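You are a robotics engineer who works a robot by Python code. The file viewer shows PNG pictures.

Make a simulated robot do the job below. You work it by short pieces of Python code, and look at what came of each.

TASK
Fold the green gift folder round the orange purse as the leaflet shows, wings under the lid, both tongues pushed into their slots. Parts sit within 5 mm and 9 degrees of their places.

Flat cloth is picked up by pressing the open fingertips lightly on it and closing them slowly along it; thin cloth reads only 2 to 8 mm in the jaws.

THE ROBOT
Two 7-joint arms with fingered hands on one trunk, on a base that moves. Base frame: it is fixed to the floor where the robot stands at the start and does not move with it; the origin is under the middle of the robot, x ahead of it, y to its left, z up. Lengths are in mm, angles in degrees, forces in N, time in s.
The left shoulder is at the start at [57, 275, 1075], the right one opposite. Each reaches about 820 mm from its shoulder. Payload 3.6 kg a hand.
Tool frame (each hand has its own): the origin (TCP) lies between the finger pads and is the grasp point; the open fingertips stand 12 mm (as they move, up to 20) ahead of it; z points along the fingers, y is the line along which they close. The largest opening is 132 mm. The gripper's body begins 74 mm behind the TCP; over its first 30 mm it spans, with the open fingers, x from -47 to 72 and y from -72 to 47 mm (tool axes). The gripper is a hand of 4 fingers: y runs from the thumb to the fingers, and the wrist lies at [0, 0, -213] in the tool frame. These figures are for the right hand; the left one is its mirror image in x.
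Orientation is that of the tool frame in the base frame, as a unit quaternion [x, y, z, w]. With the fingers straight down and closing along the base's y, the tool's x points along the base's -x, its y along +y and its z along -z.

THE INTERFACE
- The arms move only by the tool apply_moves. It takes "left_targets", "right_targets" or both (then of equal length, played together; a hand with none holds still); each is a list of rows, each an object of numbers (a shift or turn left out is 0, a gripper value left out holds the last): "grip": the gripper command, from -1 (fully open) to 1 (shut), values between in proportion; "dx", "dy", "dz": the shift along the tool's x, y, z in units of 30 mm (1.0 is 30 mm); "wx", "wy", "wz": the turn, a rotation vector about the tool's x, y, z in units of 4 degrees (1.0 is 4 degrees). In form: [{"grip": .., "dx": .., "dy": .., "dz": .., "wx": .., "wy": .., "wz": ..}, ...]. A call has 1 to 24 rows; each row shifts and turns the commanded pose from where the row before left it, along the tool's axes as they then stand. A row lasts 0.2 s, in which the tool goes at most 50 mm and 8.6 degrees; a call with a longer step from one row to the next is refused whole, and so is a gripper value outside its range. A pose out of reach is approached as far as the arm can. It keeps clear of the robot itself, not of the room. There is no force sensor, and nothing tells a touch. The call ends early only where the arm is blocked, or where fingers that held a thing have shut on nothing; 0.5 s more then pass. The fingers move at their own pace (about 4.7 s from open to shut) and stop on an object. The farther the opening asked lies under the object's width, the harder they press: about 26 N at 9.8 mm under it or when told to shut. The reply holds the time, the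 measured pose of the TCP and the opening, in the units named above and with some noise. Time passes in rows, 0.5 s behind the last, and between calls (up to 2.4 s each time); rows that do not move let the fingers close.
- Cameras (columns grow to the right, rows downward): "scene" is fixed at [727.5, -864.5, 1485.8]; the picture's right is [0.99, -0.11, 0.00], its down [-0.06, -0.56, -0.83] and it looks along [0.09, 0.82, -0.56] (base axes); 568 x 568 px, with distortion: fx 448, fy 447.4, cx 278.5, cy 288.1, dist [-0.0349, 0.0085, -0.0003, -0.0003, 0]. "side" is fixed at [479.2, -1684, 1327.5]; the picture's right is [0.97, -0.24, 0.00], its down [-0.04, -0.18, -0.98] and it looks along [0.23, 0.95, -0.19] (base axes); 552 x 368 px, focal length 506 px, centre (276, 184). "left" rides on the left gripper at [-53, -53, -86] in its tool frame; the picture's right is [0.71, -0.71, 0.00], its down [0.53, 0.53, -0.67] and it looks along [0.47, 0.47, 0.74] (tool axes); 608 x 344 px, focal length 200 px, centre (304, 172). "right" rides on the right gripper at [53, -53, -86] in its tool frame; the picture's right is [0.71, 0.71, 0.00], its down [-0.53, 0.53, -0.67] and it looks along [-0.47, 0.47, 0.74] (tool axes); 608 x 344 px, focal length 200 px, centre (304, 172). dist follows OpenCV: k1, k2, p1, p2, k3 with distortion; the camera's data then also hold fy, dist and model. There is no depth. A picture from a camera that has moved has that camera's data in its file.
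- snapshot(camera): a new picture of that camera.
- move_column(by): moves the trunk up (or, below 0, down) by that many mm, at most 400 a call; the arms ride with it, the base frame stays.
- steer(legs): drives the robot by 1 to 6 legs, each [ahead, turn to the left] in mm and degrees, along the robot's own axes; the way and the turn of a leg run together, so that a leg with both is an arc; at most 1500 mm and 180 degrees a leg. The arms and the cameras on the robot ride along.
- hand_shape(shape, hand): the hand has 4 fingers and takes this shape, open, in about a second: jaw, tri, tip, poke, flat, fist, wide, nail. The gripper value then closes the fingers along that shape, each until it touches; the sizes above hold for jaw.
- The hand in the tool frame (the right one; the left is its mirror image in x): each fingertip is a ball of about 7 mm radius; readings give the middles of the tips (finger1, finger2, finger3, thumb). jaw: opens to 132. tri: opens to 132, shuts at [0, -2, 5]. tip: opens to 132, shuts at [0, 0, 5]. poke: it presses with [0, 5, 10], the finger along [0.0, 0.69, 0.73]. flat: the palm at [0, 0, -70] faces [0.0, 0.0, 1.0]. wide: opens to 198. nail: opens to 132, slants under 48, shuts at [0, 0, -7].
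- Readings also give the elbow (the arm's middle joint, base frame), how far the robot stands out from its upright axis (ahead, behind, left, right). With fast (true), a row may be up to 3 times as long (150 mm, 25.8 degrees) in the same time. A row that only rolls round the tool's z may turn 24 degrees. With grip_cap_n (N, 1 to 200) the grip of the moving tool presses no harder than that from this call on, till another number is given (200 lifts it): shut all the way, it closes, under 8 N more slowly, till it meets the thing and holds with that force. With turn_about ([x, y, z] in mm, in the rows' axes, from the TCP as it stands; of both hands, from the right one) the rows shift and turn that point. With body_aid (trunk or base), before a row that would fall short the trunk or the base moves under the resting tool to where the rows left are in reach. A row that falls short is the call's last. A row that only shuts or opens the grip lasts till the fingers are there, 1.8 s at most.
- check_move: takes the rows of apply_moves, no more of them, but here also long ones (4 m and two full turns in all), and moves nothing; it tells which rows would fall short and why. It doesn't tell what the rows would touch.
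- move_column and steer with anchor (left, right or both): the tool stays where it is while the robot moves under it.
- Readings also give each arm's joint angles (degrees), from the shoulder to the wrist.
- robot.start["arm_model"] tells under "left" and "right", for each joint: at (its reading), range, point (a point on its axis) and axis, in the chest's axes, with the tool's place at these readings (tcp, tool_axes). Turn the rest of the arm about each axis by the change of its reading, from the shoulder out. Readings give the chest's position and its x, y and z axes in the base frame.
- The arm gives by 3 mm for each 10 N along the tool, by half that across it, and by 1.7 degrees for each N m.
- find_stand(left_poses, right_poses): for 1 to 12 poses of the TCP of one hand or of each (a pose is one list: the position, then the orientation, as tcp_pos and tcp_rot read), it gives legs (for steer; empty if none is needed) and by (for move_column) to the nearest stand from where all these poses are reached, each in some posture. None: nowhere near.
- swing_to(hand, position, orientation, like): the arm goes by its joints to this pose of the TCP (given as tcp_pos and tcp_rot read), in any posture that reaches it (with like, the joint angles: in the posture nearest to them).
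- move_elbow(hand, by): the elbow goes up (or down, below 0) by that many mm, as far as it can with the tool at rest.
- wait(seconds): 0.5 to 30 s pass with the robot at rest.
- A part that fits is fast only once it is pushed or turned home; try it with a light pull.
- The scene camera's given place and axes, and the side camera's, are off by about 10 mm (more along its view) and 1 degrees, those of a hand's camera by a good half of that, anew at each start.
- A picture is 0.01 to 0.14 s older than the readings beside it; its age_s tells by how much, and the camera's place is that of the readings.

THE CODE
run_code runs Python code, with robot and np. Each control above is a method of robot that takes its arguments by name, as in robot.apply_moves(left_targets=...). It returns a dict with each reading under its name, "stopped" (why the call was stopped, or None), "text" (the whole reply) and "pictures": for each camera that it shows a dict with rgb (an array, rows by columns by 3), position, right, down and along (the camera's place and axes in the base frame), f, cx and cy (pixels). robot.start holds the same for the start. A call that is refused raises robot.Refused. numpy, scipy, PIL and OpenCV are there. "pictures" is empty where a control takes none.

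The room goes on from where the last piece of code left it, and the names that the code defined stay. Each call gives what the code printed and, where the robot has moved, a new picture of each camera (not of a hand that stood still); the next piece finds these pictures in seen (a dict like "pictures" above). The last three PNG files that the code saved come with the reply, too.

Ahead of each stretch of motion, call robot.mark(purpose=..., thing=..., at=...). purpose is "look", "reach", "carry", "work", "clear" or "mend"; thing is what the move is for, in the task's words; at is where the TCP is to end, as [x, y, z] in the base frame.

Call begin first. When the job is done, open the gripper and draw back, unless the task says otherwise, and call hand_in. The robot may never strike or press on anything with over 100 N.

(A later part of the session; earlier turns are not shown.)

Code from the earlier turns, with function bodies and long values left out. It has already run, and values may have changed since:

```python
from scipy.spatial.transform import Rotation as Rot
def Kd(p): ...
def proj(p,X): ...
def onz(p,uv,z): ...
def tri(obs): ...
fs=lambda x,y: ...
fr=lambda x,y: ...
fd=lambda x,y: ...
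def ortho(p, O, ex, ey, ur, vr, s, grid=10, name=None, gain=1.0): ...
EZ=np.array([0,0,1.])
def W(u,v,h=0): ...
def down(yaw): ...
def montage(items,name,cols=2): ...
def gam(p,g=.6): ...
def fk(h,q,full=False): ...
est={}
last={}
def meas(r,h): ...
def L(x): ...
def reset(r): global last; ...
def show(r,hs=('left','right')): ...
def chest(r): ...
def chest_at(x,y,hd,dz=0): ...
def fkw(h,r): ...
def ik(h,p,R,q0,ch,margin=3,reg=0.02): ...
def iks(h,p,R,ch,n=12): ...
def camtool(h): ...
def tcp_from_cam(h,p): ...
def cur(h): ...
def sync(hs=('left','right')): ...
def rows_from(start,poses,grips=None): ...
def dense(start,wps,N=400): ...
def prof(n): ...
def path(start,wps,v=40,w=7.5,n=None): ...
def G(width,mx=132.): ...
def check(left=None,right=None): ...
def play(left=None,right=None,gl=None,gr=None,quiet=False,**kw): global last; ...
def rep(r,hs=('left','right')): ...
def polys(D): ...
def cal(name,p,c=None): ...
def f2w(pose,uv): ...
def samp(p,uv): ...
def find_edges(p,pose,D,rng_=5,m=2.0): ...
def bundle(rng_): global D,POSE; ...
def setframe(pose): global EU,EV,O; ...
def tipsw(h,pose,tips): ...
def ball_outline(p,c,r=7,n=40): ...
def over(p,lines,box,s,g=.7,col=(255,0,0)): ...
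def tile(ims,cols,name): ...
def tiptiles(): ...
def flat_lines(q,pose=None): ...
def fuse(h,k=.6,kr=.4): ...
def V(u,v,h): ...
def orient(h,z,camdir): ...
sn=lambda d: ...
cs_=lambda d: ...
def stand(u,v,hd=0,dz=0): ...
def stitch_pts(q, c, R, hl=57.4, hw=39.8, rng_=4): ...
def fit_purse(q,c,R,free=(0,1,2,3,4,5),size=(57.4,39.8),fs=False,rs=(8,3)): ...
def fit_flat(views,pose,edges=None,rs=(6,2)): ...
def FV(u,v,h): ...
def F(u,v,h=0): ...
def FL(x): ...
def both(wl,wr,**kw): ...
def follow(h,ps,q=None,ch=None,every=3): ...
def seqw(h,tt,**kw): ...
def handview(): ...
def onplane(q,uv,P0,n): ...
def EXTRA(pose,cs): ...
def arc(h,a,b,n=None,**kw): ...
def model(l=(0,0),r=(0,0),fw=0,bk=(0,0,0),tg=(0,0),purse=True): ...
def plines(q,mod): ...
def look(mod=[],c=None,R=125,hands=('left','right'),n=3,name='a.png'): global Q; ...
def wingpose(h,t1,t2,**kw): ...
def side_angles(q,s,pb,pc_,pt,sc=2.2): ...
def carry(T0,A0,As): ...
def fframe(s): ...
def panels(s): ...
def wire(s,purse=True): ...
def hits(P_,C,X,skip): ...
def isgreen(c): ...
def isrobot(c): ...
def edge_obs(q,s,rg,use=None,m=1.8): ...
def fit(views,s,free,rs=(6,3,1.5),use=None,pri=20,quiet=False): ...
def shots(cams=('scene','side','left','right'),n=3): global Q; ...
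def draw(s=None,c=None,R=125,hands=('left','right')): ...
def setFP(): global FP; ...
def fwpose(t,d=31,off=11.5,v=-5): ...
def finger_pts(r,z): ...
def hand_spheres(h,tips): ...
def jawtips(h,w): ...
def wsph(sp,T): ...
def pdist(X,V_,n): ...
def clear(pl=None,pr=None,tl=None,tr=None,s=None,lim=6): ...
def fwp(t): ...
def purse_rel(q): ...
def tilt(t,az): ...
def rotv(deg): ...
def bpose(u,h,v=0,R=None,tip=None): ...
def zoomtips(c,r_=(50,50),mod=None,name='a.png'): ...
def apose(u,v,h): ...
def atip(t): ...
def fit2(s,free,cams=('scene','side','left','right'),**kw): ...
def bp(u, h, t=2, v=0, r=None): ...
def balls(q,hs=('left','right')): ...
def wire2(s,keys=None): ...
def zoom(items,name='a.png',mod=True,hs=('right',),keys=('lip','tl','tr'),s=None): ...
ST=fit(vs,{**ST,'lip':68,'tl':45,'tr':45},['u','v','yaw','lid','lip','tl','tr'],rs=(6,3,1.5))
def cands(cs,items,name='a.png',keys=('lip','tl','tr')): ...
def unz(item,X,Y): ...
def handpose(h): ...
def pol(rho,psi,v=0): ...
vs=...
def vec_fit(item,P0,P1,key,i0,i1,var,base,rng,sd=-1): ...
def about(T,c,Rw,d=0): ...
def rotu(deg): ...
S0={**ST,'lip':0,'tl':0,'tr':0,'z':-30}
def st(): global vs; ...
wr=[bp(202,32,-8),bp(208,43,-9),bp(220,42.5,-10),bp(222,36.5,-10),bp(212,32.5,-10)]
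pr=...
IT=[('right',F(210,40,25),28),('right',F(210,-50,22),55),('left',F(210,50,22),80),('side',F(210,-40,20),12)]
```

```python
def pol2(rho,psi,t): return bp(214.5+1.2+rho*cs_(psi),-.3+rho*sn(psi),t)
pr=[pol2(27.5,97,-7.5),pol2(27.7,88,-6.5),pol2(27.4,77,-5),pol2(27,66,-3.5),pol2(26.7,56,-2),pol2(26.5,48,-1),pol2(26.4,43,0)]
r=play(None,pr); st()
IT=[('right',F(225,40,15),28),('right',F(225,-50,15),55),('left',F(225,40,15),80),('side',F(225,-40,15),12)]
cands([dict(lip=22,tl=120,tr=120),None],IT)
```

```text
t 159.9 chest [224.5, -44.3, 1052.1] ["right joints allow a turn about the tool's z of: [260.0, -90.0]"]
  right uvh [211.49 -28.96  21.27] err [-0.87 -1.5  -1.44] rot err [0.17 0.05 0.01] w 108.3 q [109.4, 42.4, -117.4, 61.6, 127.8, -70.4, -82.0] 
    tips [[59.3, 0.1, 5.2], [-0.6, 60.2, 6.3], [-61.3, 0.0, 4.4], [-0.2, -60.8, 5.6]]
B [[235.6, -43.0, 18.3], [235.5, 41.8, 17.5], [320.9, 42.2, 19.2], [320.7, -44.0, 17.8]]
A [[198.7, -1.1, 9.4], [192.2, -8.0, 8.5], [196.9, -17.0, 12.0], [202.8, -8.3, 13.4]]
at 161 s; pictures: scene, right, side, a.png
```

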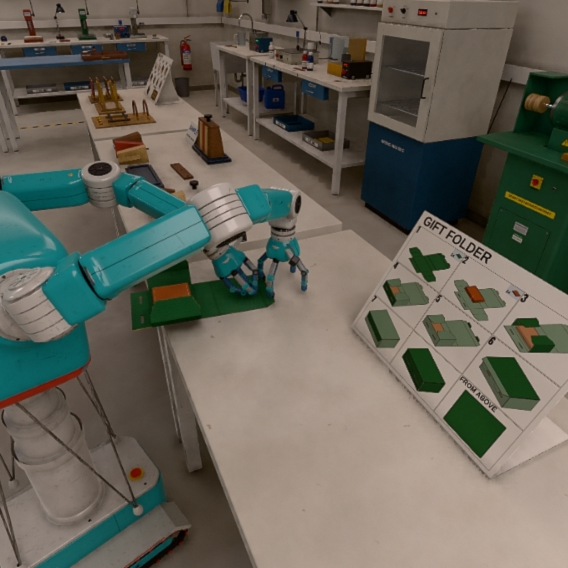

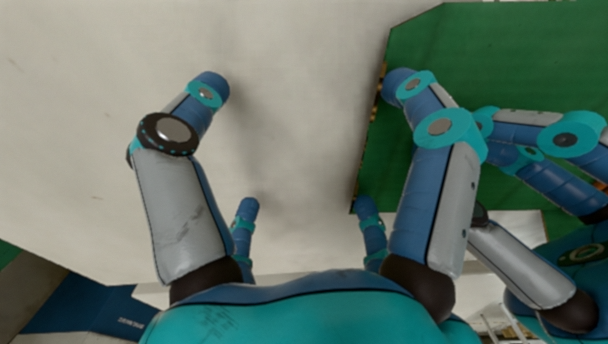

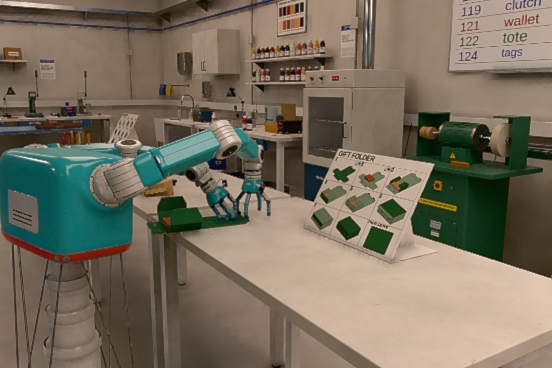

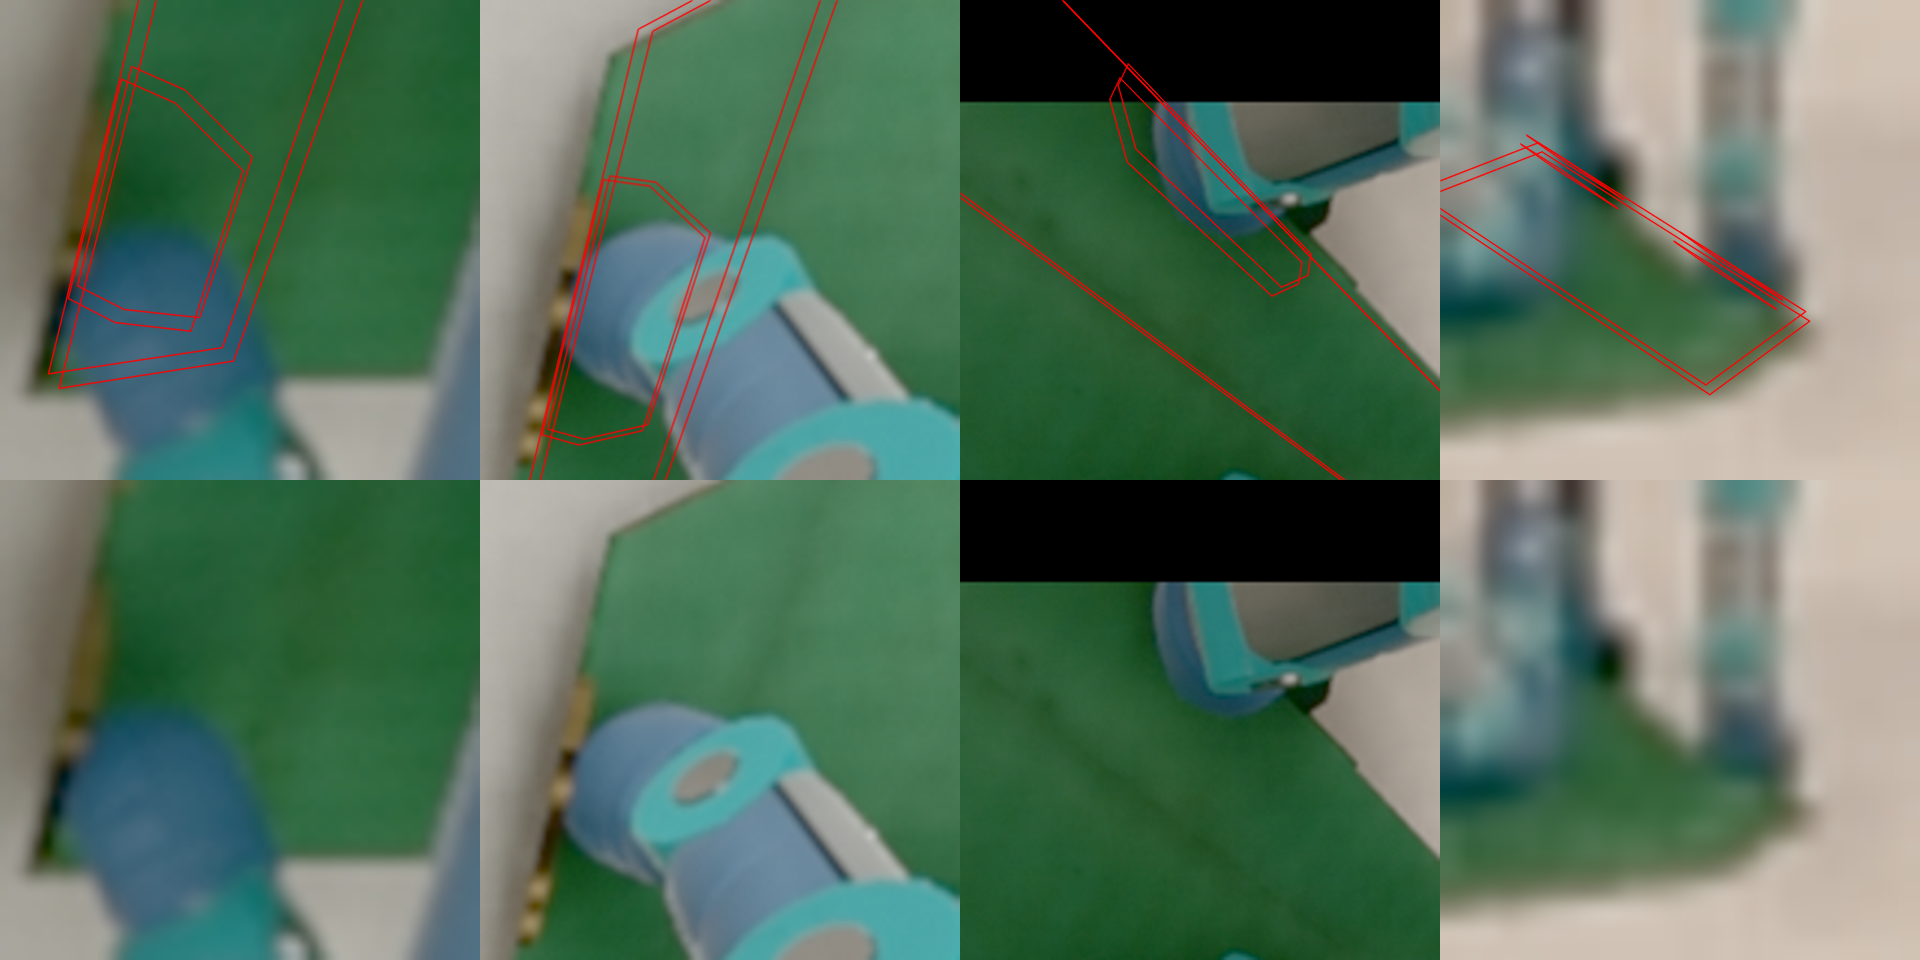

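```python
ST.update(lip=14,tl=55,tr=55)
spA=hand_spheres('left',jawtips('left',0)); spB=hand_spheres('right',jawtips('right',110))
XB=np.vstack([wsph(spB,bp(u_,10.5,1)) for u_ in(229,236,245)])
q0=np.array(last['left_joint angles']); ch=chest(last); res=[]
PT=panels({**ST,'lip':0,'tl':100,'tr':100})
for t_ in(30,35,40,45,50):
  for az_ in(-10,-20,-30,-40,-50,-60):
    for ro in(-45,-30,-15,0,15,30,45,60,75,90):
        R_=orient('left',tilt(t_,az_),FV(-sn(az_),cs_(az_),0))*Rot.from_euler('z',-ro,degrees=True)
        X=wsph(spA,(F(0,0,0),R_)); l=FL(X[:,:3]); i=np.argmin(l[:84,2])
        for v_ in(0,-7):
            p=F(*(np.array([226,v_,8])-l[i])); X=wsph(spA,(p,R_))
            d=(np.linalg.norm(X[:,None,:3]-XB[None,:,:3],axis=2)-X[:,None,3]-XB[None,:,3]).min()
            dt=min((pdist(X[:,:3],PT[k][0],PT[k][1])-X[:,3]).min() for k in('tl','tr'))
            if d>2 and dt>1:
                q,e=ik('left',p,R_,q0,ch); res.append((round(q[1],1),t_,az_,ro,v_,int(i),round(d),round(dt),round(e,1),FL(p).round(0).tolist(),FL(X[-1,:3]).round(0).tolist()))
for x in sorted(res,reverse=True)[:25]: print(*x)
```

```text
2.2 45 -30 0 0 20 2 11 0.0 [223.0, -4.0, 15.0] [205.0, 95.0, 81.0]
1.2 45 -40 0 -7 20 4 8 0.0 [223.0, -11.0, 15.0] [222.0, 91.0, 81.0]
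1.0 45 -30 0 -7 20 5 6 0.0 [223.0, -11.0, 15.0] [205.0, 88.0, 81.0]
0.2 45 -20 0 0 20 5 11 0.0 [224.0, -5.0, 15.0] [189.0, 90.0, 81.0]
-0.1 50 -50 0 0 13 3 3 0.0 [224.0, -18.0, 15.0] [237.0, 87.0, 75.0]
-2.3 40 -30 0 -7 20 3 5 0.0 [224.0, -12.0, 15.0] [211.0, 85.0, 86.0]
-2.6 40 -20 0 0 20 4 10 0.0 [225.0, -5.0, 15.0] [195.0, 88.0, 86.0]
-2.6 40 -40 0 -7 20 4 7 0.0 [223.0, -11.0, 15.0] [227.0, 86.0, 86.0]
-3.2 45 -10 0 0 20 4 11 0.0 [225.0, -5.0, 15.0] [174.0, 83.0, 81.0]
-3.3 40 -20 -15 -7 41 5 9 0.0 [229.0, -4.0, 16.0] [212.0, 81.0, 100.0]
-4.4 40 -20 75 -7 20 5 9 0.0 [229.0, -4.0, 16.0] [126.0, 55.0, 39.0]
-4.6 40 -10 -15 0 41 2 9 0.0 [228.0, 3.0, 16.0] [197.0, 84.0, 100.0]
-4.9 40 -10 -30 0 41 3 7 0.0 [228.0, 1.0, 16.0] [210.0, 73.0, 112.0]
-5.9 40 -10 60 0 20 3 7 0.0 [228.0, 1.0, 16.0] [126.0, 59.0, 44.0]
-6.0 40 -10 75 0 20 2 9 0.0 [228.0, 3.0, 16.0] [116.0, 43.0, 39.0]
-6.3 40 -10 -30 -7 41 2 7 0.0 [228.0, -6.0, 16.0] [210.0, 66.0, 112.0]
-6.7 45 -10 90 -7 20 4 12 0.0 [227.0, -2.0, 15.0] [108.0, 19.0, 26.0]
-7.1 40 -10 60 -7 20 2 7 0.0 [228.0, -6.0, 16.0] [126.0, 52.0, 44.0]
-7.2 40 -10 30 -7 20 4 6 0.0 [228.0, -9.0, 16.0] [151.0, 72.0, 63.0]
-7.4 40 -10 90 -7 20 3 12 0.0 [227.0, -2.0, 15.0] [110.0, 18.0, 37.0]
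-8.0 35 -40 0 -7 20 4 6 0.0 [224.0, -12.0, 15.0] [233.0, 82.0, 91.0]
-11.4 35 -10 45 -7 20 3 6 0.0 [229.0, -7.0, 16.0] [142.0, 63.0, 61.0]
at 161 s; pictures: none, as the robot has not moved
```

```python
RA5=orient('left',tilt(45,-34),FV(-sn(-34),cs_(-34),0))
p0,R0=est['left']
pl=[est['left']]*3+path(est['left'],[(p0+12*EZ,R0),(F(221,-10,23),RA5),(F(223.5,-10,15.5),RA5),(F(224.5,-10.7,10),RA5)],n=6)
pr=path(est['right'],[bp(231.5,12,1),bp(232,7.3,2)],n=3); pr+=[pr[-1]]*6
clear([(pl[-1][0]+5*EZ,RA5)],[bp(231,8,2)],s=S0,lim=4)
if check(pl,pr):
    robot.mark(purpose='reach',thing='gift folder: lip',at=pl[-1][0].tolist())
    r=play(pl,pr)
    pr=path(est['right'],[bp(233,19,2),bp(242,24,2),bp(253,20,2),bp(255,10,2)],v=10)
    robot.mark(purpose='reach',thing='gift folder: tongues',at=pr[-1][0].tolist())
    r=play(None,pr); st()
    ST=fit(vs,{**ST,'lip':0,'tl':65,'tr':65},['u','v','yaw'],rs=(6,3,1.5))
    IT=[('right',F(240,40,5),28),('right',F(235,-50,5),55),('left',F(240,40,5),80),('side',F(235,-40,10),12)]
    cands([dict(),None],IT)
```

```text
0 l[20]-table:2 r[41]-table:0 hands((55), (11)):4
every row is in reach
left fingertips at the last pose, as now bent (base frame): [[793.0, 85.0, 855.0], [789.0, 76.0, 857.0], [797.0, 70.0, 862.0], [799.0, 81.0, 862.0]]
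right fingertips at the last pose, as now bent (base frame): [[804.0, 49.0, 859.0], [788.0, 133.0, 859.0], [873.0, 150.0, 862.0], [889.0, 65.0, 861.0]]
t 162.9 chest [223.9, -44.2, 1052.3] ["left joints allow a turn about the tool's z of: [50.0, -230.0]", "right joints allow a turn about the tool's z of: [260.0, -100.0]"]
  left uvh [157.79 -29.39  15.13] err [-0.22  1.61  5.13] rot err [-0.29 -0.09  0.25] w 3.8 q [95.4, 1.6, -78.1, 53.8, 76.7, -40.1, -116.3] 
    tips [[-8.2, 0.5, 5.5], [1.0, 7.1, 4.0], [8.0, 0.5, 6.9], [0.6, -8.2, 5.1]]
  right uvh [207.95 -26.72  14.07] err [-1.23  0.32  0.27] rot err [-0.03 -0.02 -0.06] w 108.2 q [109.9, 43.1, -118.4, 65.8, 125.5, -66.8, -78.8] 
    tips [[60.4, 0.0, 4.7], [-0.1, 60.8, 4.4], [-61.3, 0.0, 4.4], [-0.2, -60.8, 5.6]]
t 164.8 chest [224.4, -44.2, 1052.0] ["right joints allow a turn about the tool's z of: [260.0, -90.0]"]
  right uvh [232.53 -29.42  17.12] err [0.55 0.66 0.62] rot err [ 0.01 -0.02 -0.13] w 108.1 q [108.1, 40.2, -118.4, 56.5, 127.7, -69.7, -84.3] 
    tips [[60.4, 0.0, 4.7], [-0.1, 60.8, 4.4], [-61.3, 0.0, 4.4], [-0.2, -60.8, 5.6]]
B [[255.5, -41.9, 10.9], [255.5, 43.9, 11.2], [341.7, 44.0, 14.3], [341.4, -42.2, 13.0]]
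A [[226.9, -4.6, 7.7], [223.7, -12.7, 7.1], [229.3, -17.0, 14.1], [234.0, -8.2, 15.1]]
u=-60.2(0.3) v=12.5(0.5) yaw=-8.1(0.1) [96, 80, 32, 37] mad 0.19
at 165 s; pictures: scene, right, left, side, a.png
```

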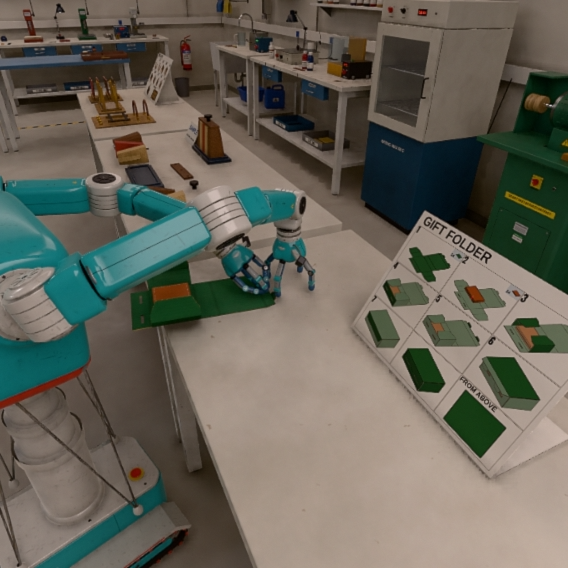

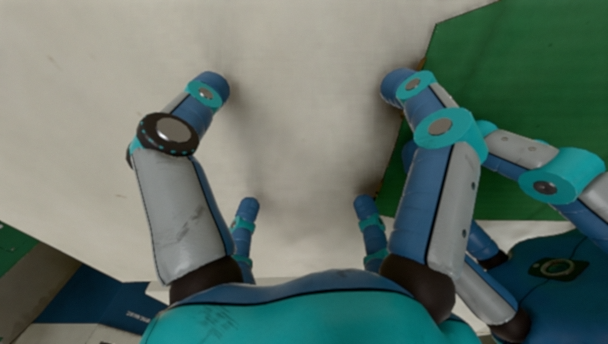

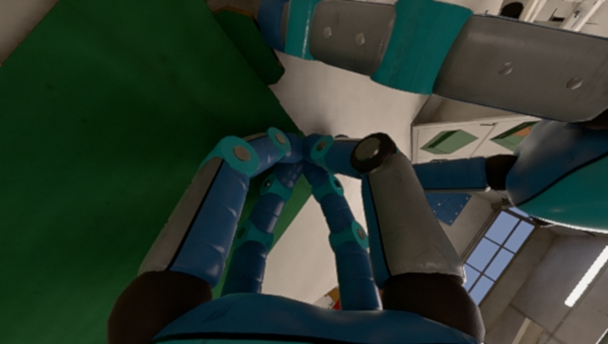

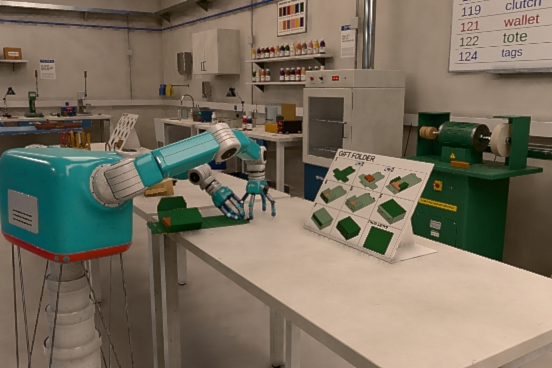

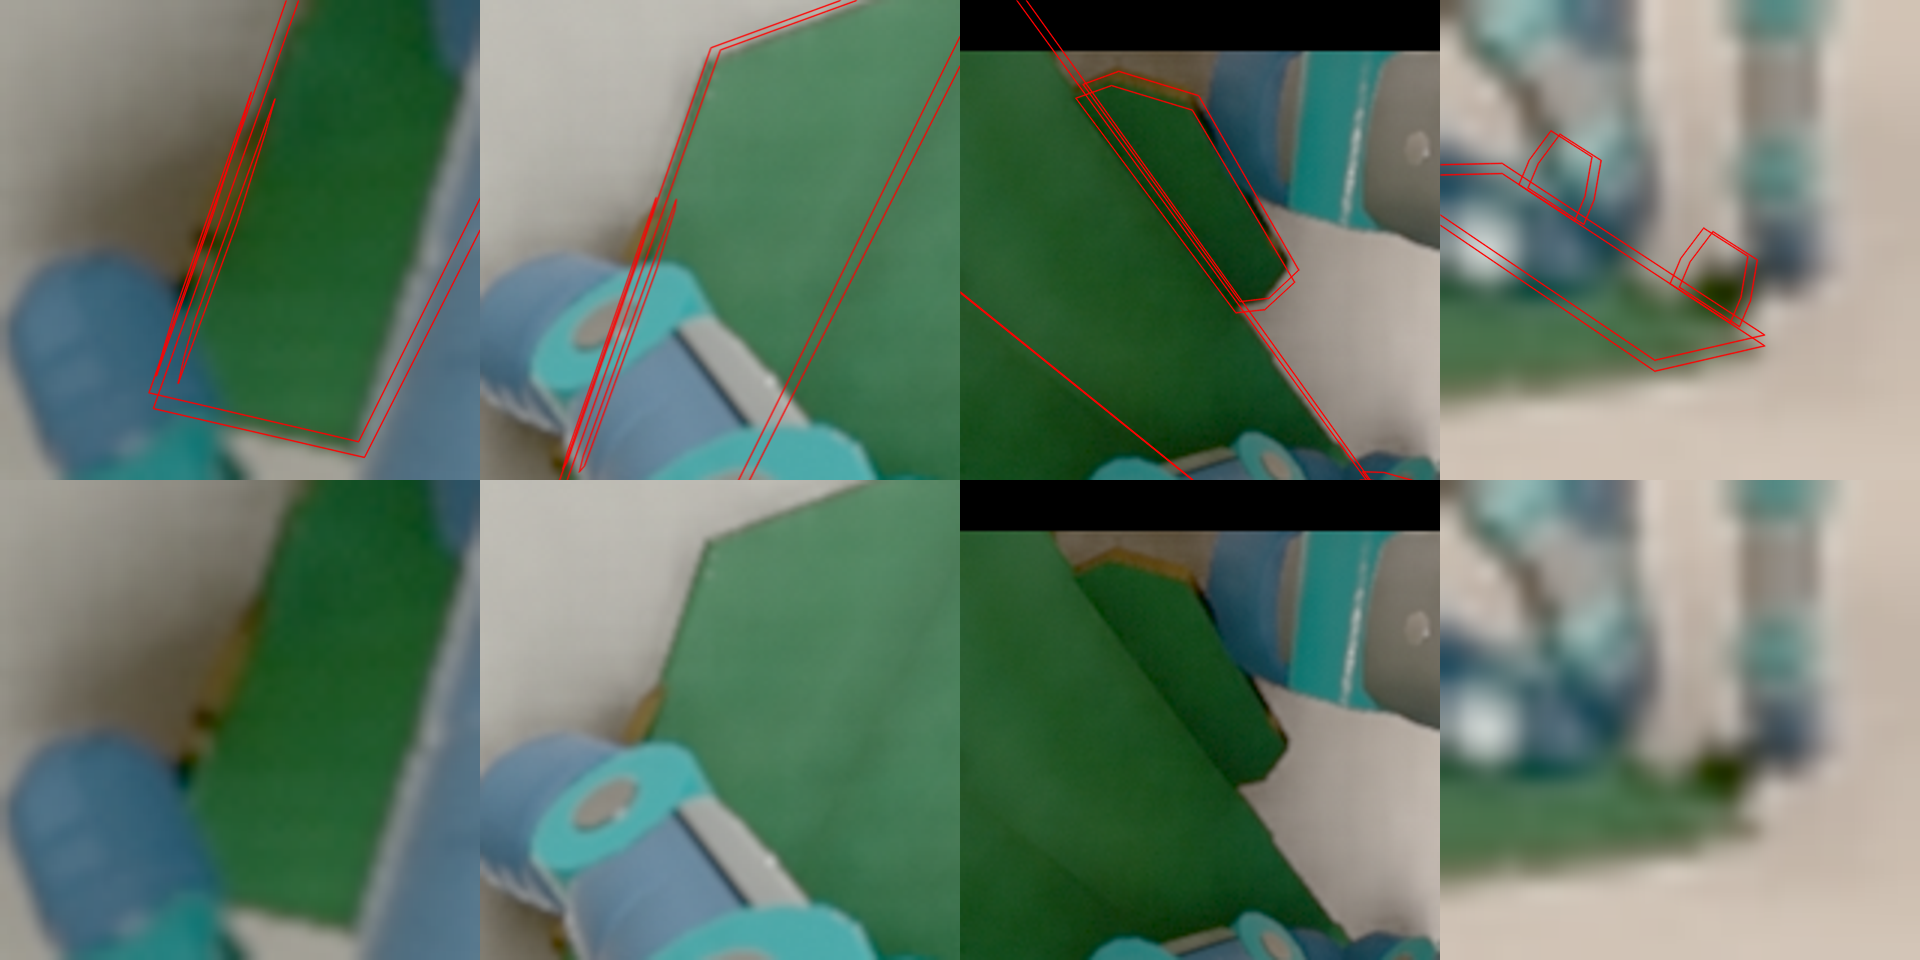

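```python
setFP()
pr=[bp(250,9,2),bp(245.5,9,2),bp(241,10,2),bp(237,10,2),bp(234.5,9,2),bp(233,7,2),bp(233,5,2),bp(233,5,2)]
robot.mark(purpose='work',thing='gift folder: tongues',at=pr[-1][0].tolist())
r=play(None,pr); st()
IT=[('right',F(235,40,5),28),('right',F(232,-50,5),55),('left',F(235,40,5),80),('side',F(232,-40,10),12)]
cands([dict(tl=165,tr=165),None],IT)
```

```text
t 166.9 chest [224.5, -44.2, 1052.1] ["right joints allow a turn about the tool's z of: [260.0, -100.0]"]
  right uvh [212.56 -26.65  14.38] err [-0.22 -0.54  2.89] rot err [-0.03 -0.08 -0.05] w 107.3 q [109.8, 42.2, -118.7, 63.8, 126.3, -67.3, -79.5] 
    tips [[59.2, 0.4, 5.3], [0.3, 60.3, 6.1], [-61.3, 0.0, 4.4], [-0.2, -60.8, 5.6]]
B [[233.7, -41.7, 7.0], [233.1, 42.3, 6.2], [319.1, 43.2, 11.1], [318.9, -43.0, 9.9]]
A [[223.8, -8.3, 8.2], [218.6, -16.4, 7.9], [224.9, -20.6, 14.2], [231.0, -12.5, 14.0]]
at 169 s; pictures: scene, right, side, a.png
```

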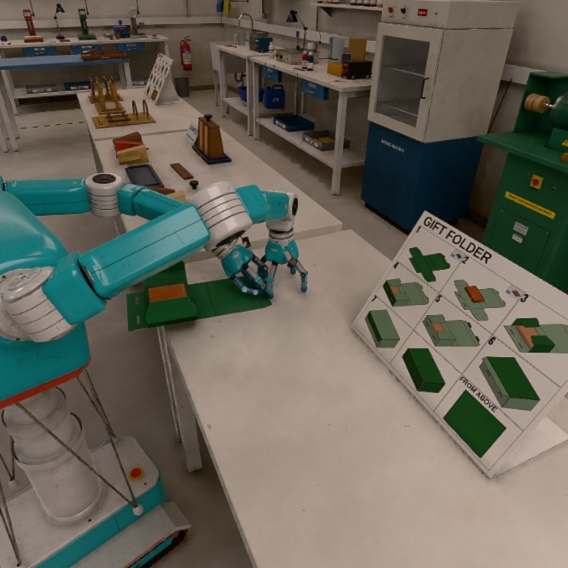

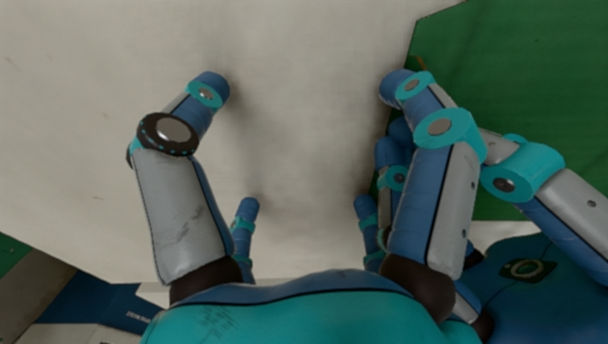

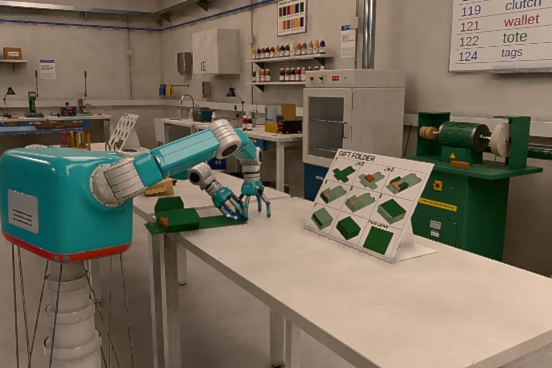

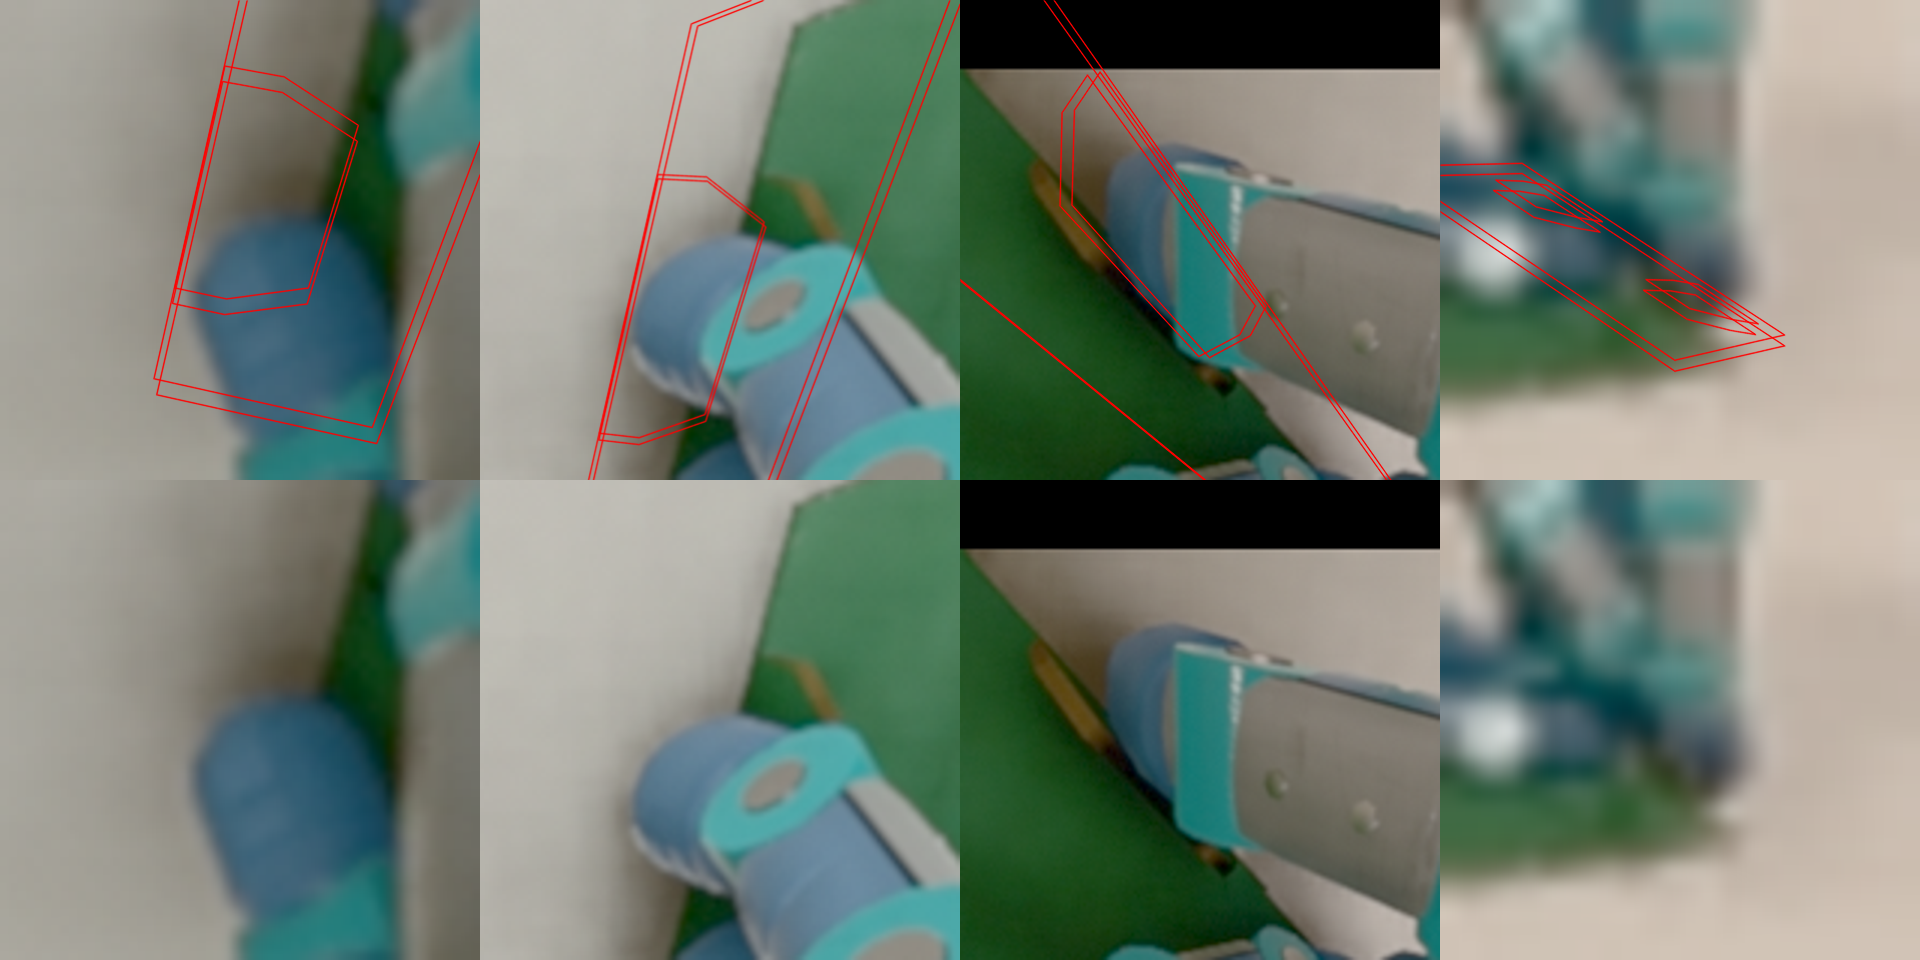

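```python
ST=fit(vs,{**ST,'u':ST['u']-11,'v':ST['v']+1.5,'tl':110,'tr':110},['u','v','yaw'],rs=(8,4,2)); setFP()
print('A',FL(tipsw('left',cur('left'),last['left_fingertips'])).round(1).tolist(),FL(est['left'][0])); print('B',FL(tipsw('right',cur('right'),last['right_fingertips'])).round(1).tolist())
XA=wsph(hand_spheres('left',last['left_fingertips']),cur('left'))
for u_,h_ in((240,12.5),(235,12),(232,11),(229.5,9)):
    out=[]
    for v_ in(0,-2,-4):
      for w_ in(108,116):
        X=wsph(hand_spheres('right',jawtips('right',w_)),bp(u_,h_,-1,v_,r=(w_/2+7)/2**.5)); d=np.linalg.norm(XA[:,None,:3]-X[None,:,:3],axis=2)-XA[:,None,3]-X[None,:,3]; out.append((v_,w_,round(d.min()),tuple(map(int,np.unravel_index(d.argmin(),d.shape)))))
    print(u_,out)
IT=[('right',F(235,40,5),28),('right',F(232,-50,5),55),('left',F(235,40,5),80),('side',F(232,-40,10),12)]
cands([dict()],IT); draw(ST,c=F(80,0,20),R=230,hands=()); cands([dict()],IT,'b.png')
```

```text
u=-71.4(0.4) v=10.9(0.4) yaw=-7.5(0.1) [94, 76, 16, 26] mad 0.16
A [[234.6, -7.7, 8.2], [229.3, -15.8, 7.9], [235.5, -20.0, 14.2], [241.7, -12.0, 14.0]] [232.92 -11.79  10.  ]
B [[245.3, -41.1, 5.6], [245.6, 43.0, 4.9], [331.6, 42.9, 9.6], [330.5, -43.3, 8.3]]
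240 [(0, 108, 5, (55, 15)), (0, 116, 7, (55, 15)), (-2, 108, 7, (55, 15)), (-2, 116, 9, (55, 15)), (-4, 108, 6, (66, 25)), (-4, 116, 8, (67, 25))]
235 [(0, 108, 3, (54, 12)), (0, 116, 5, (54, 12)), (-2, 108, 5, (66, 25)), (-2, 116, 6, (66, 25)), (-4, 108, 3, (66, 25)), (-4, 116, 5, (66, 25))]
232 [(0, 108, 2, (53, 11)), (0, 116, 4, (53, 11)), (-2, 108, 3, (66, 24)), (-2, 116, 5, (66, 24)), (-4, 108, 1, (66, 24)), (-4, 116, 3, (66, 25))]
229.5 [(0, 108, 1, (52, 10)), (0, 116, 3, (52, 10)), (-2, 108, 1, (66, 24)), (-2, 116, 3, (66, 24)), (-4, 108, -1, (66, 24)), (-4, 116, 1, (66, 24))]
at 171 s; pictures: a.png, b.png
```

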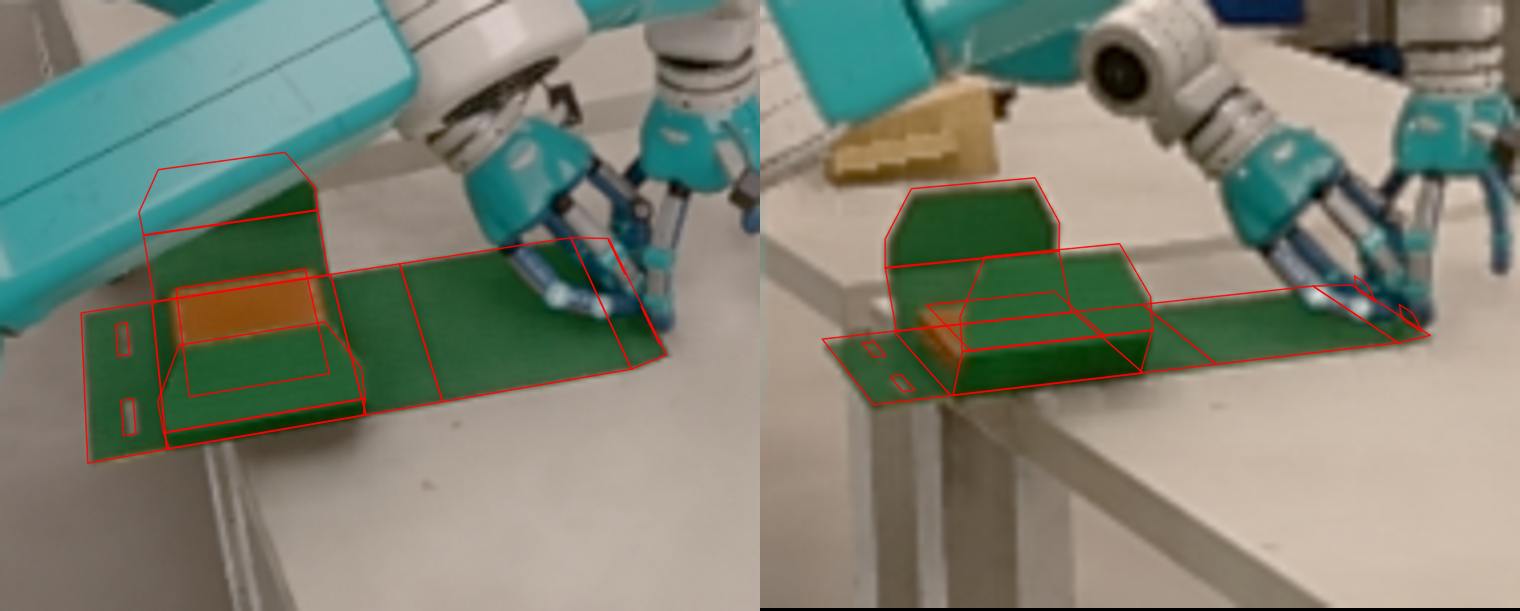

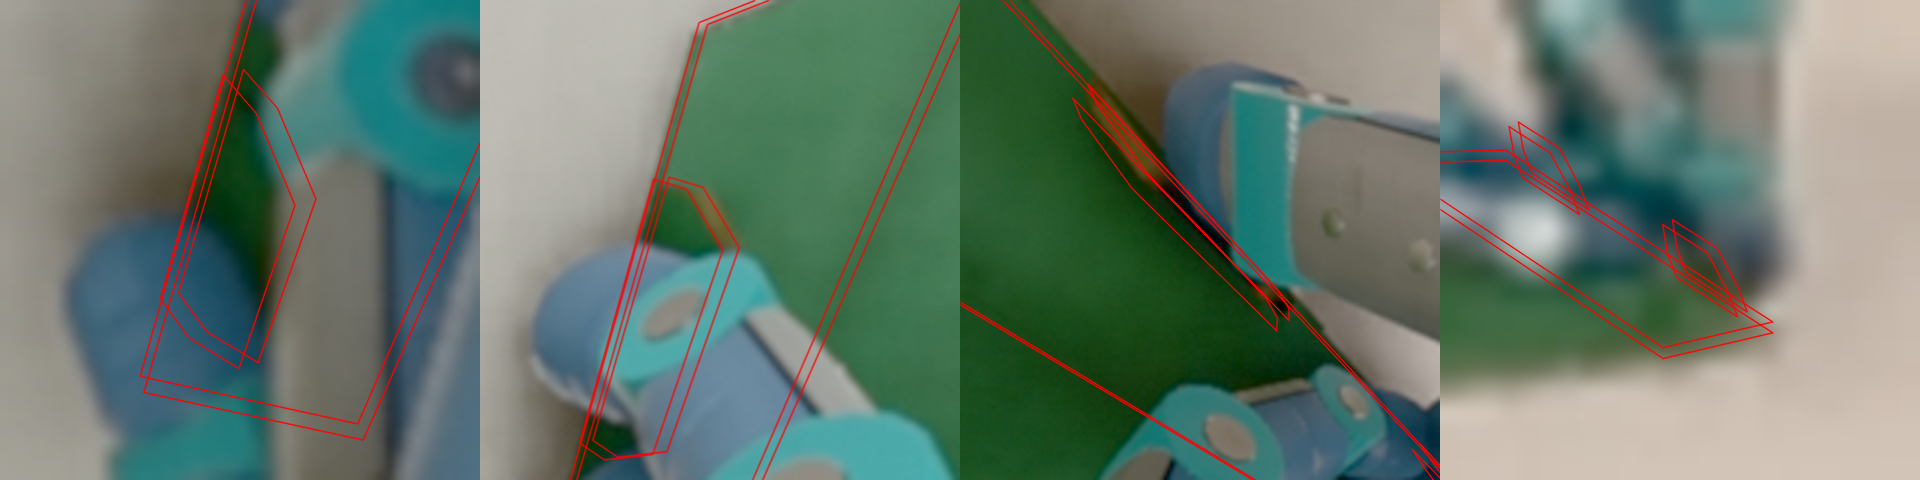

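```python
rB=45.0
pr=[bp(244.5,9,1,-1,r=43.5),bp(243.5,13,0,-2),bp(241,13.8,-1,-2),bp(238.5,13.3,-1,-2),bp(236.3,12,-1,-2)]
p0=est['left'][0]; pl=[(p0+FV(.3,-.2,-1.5),RA5)]+[(p0+FV(.6,-.4,-3),RA5)]*4
r=play(pl,pr,gr=G(114)); st()
ST=fit(vs,{**ST,'tl':130,'tr':130},['u','v','yaw'],rs=(6,3,2))
cands([dict(),None],IT)
```

```text
t 174.4 chest [224.0, -44.3, 1052.1] ["left joints allow a turn about the tool's z of: [50.0, -220.0]", "right joints allow a turn about the tool's z of: [260.0, -90.0]"]
  left uvh [156.67 -32.02  13.5 ] err [-1.89 -0.55  6.5 ] rot err [-0.28 -0.04  0.13] w 6.7 q [95.3, 1.3, -78.1, 53.7, 76.6, -39.9, -116.3] 
    tips [[-6.9, -0.5, 2.7], [-0.2, 6.5, 3.0], [6.8, -0.4, 3.9], [-0.4, -6.5, 3.3]]
  right uvh [206.92 -27.08  16.2 ] err [-0.41  0.49 -0.01] rot err [0.28 0.2  0.08] w 115.0 q [108.7, 42.4, -117.0, 62.0, 128.1, -70.5, -82.1] 
    tips [[66.0, 0.1, 5.0], [0.3, 66.3, 3.8], [-64.0, -0.2, 4.5], [0.3, -64.4, 4.9]]
B [[234.3, -48.4, 12.4], [233.9, 44.9, 14.0], [326.4, 43.3, 11.2], [326.3, -47.6, 10.5]]
A [[233.6, -8.0, 8.4], [228.2, -16.0, 8.1], [234.5, -20.3, 14.4], [238.9, -12.0, 14.2]]
u=-72.3(0.3) v=14.3(0.5) yaw=-8.1(0.1) [93, 75, 16, 36] mad 0.16
at 176 s; pictures: scene, right, side, a.png
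```

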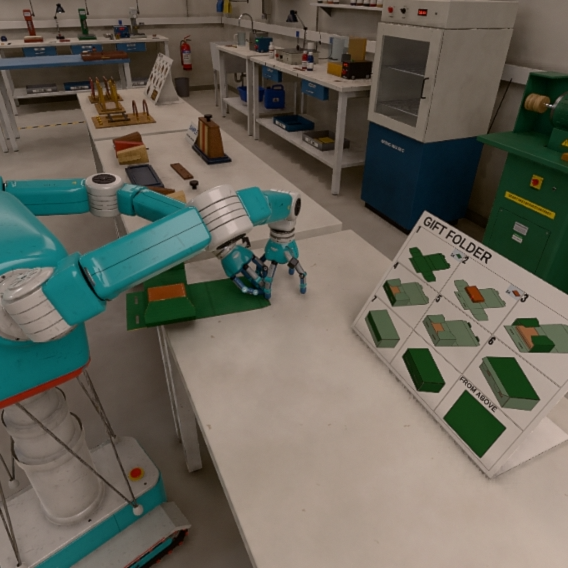

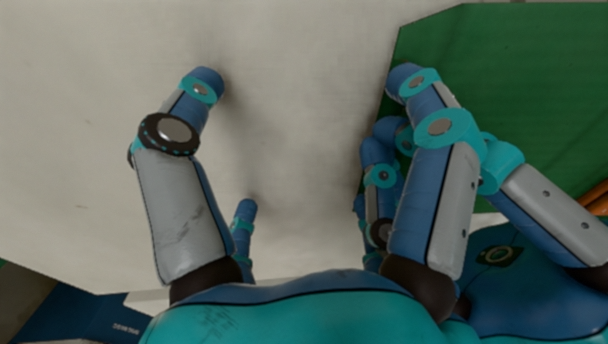

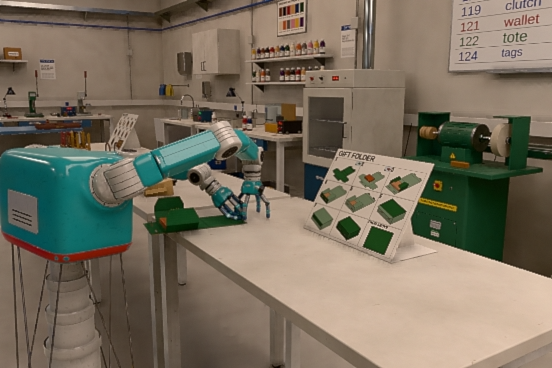

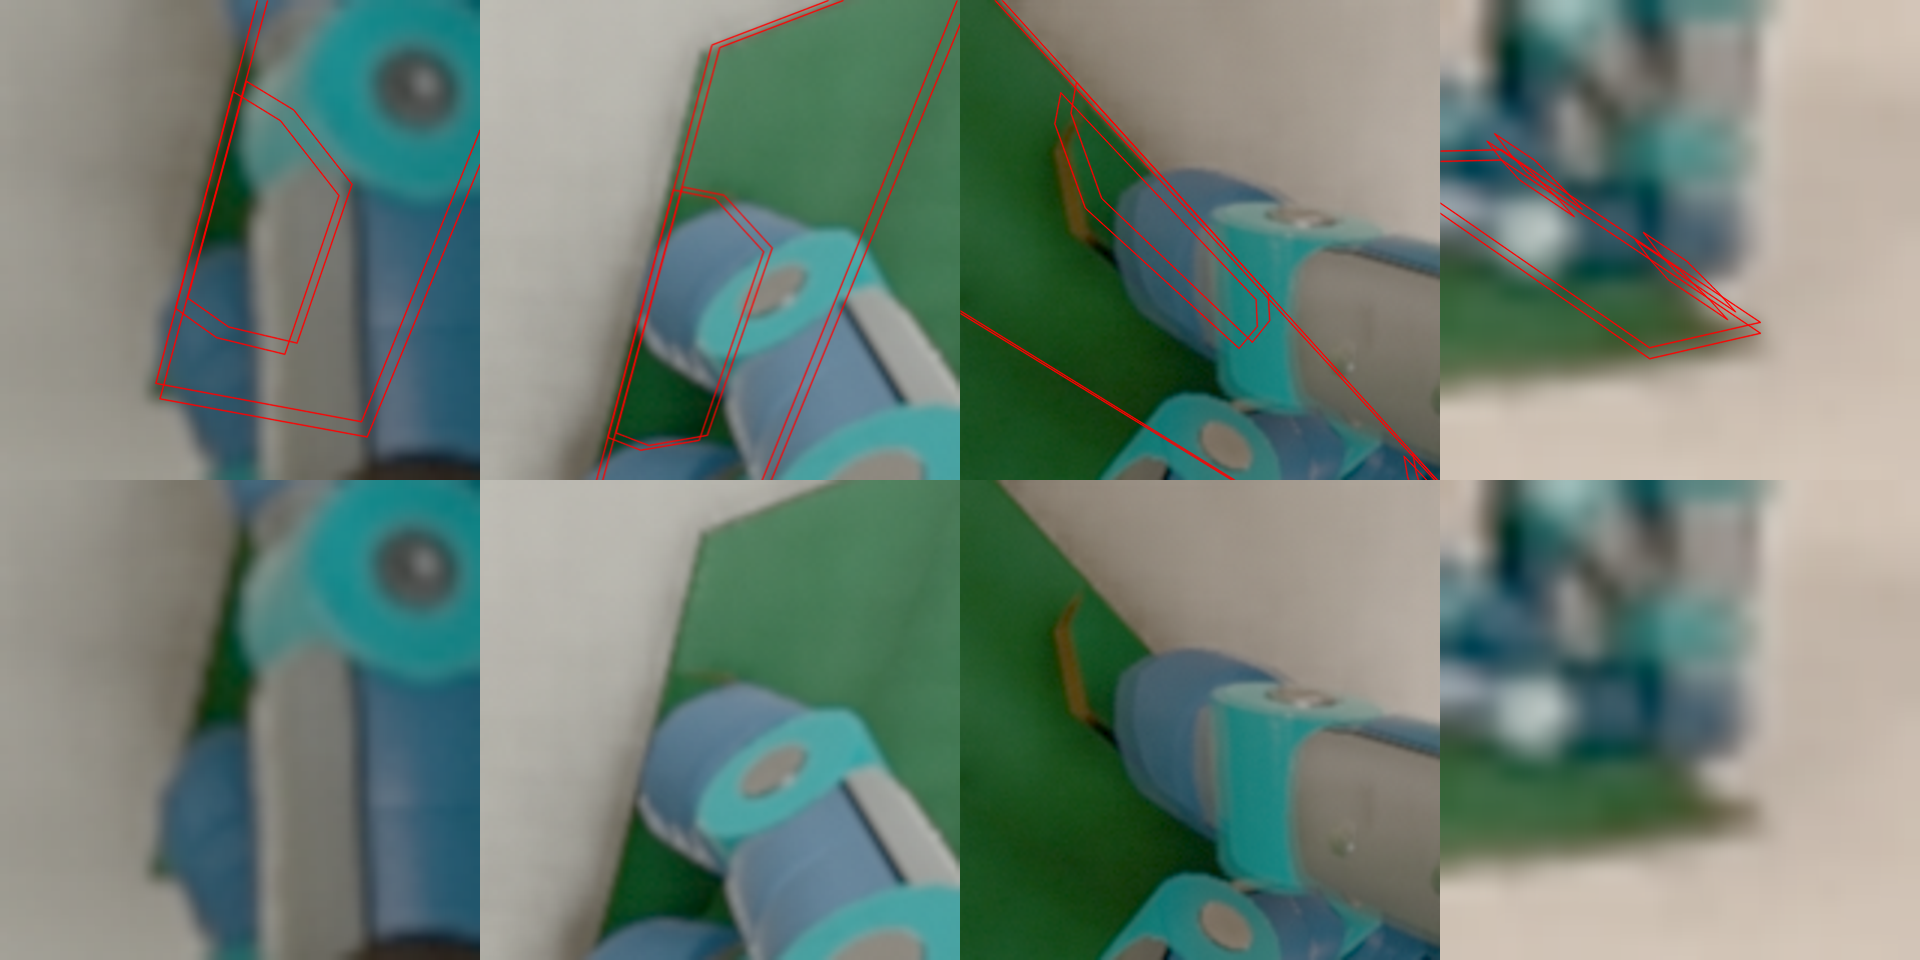

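```python
pr=[bp(234.8,10,0,-1.3),bp(233.8,7.5,1,-1),bp(233.3,5,2,-1)]
r=play(None,pr); st()
cands([dict(tl=165,tr=165),None],IT)
```

```text
t 179.2 chest [224.7, -43.0, 1052.8] ["right joints allow a turn about the tool's z of: [260.0, -100.0]"]
  right uvh [202.91 -27.42  13.79] err [-1.3  -1.26  2.23] rot err [0.05 0.36 0.25] w 114.2 q [110.2, 43.4, -118.1, 66.8, 125.4, -66.9, -78.6] 
    tips [[63.7, -0.3, 5.1], [-0.3, 63.9, 4.5], [-64.0, -0.2, 4.5], [-0.4, -64.0, 6.3]]
B [[232.8, -45.6, 7.5], [232.6, 45.0, 8.5], [322.9, 44.7, 11.4], [323.1, -45.3, 9.2]]
A [[233.6, -7.9, 8.3], [228.3, -16.0, 8.0], [234.9, -21.6, 14.3], [239.0, -11.9, 14.2]]
at 181 s; pictures: scene, right, side, a.png
```

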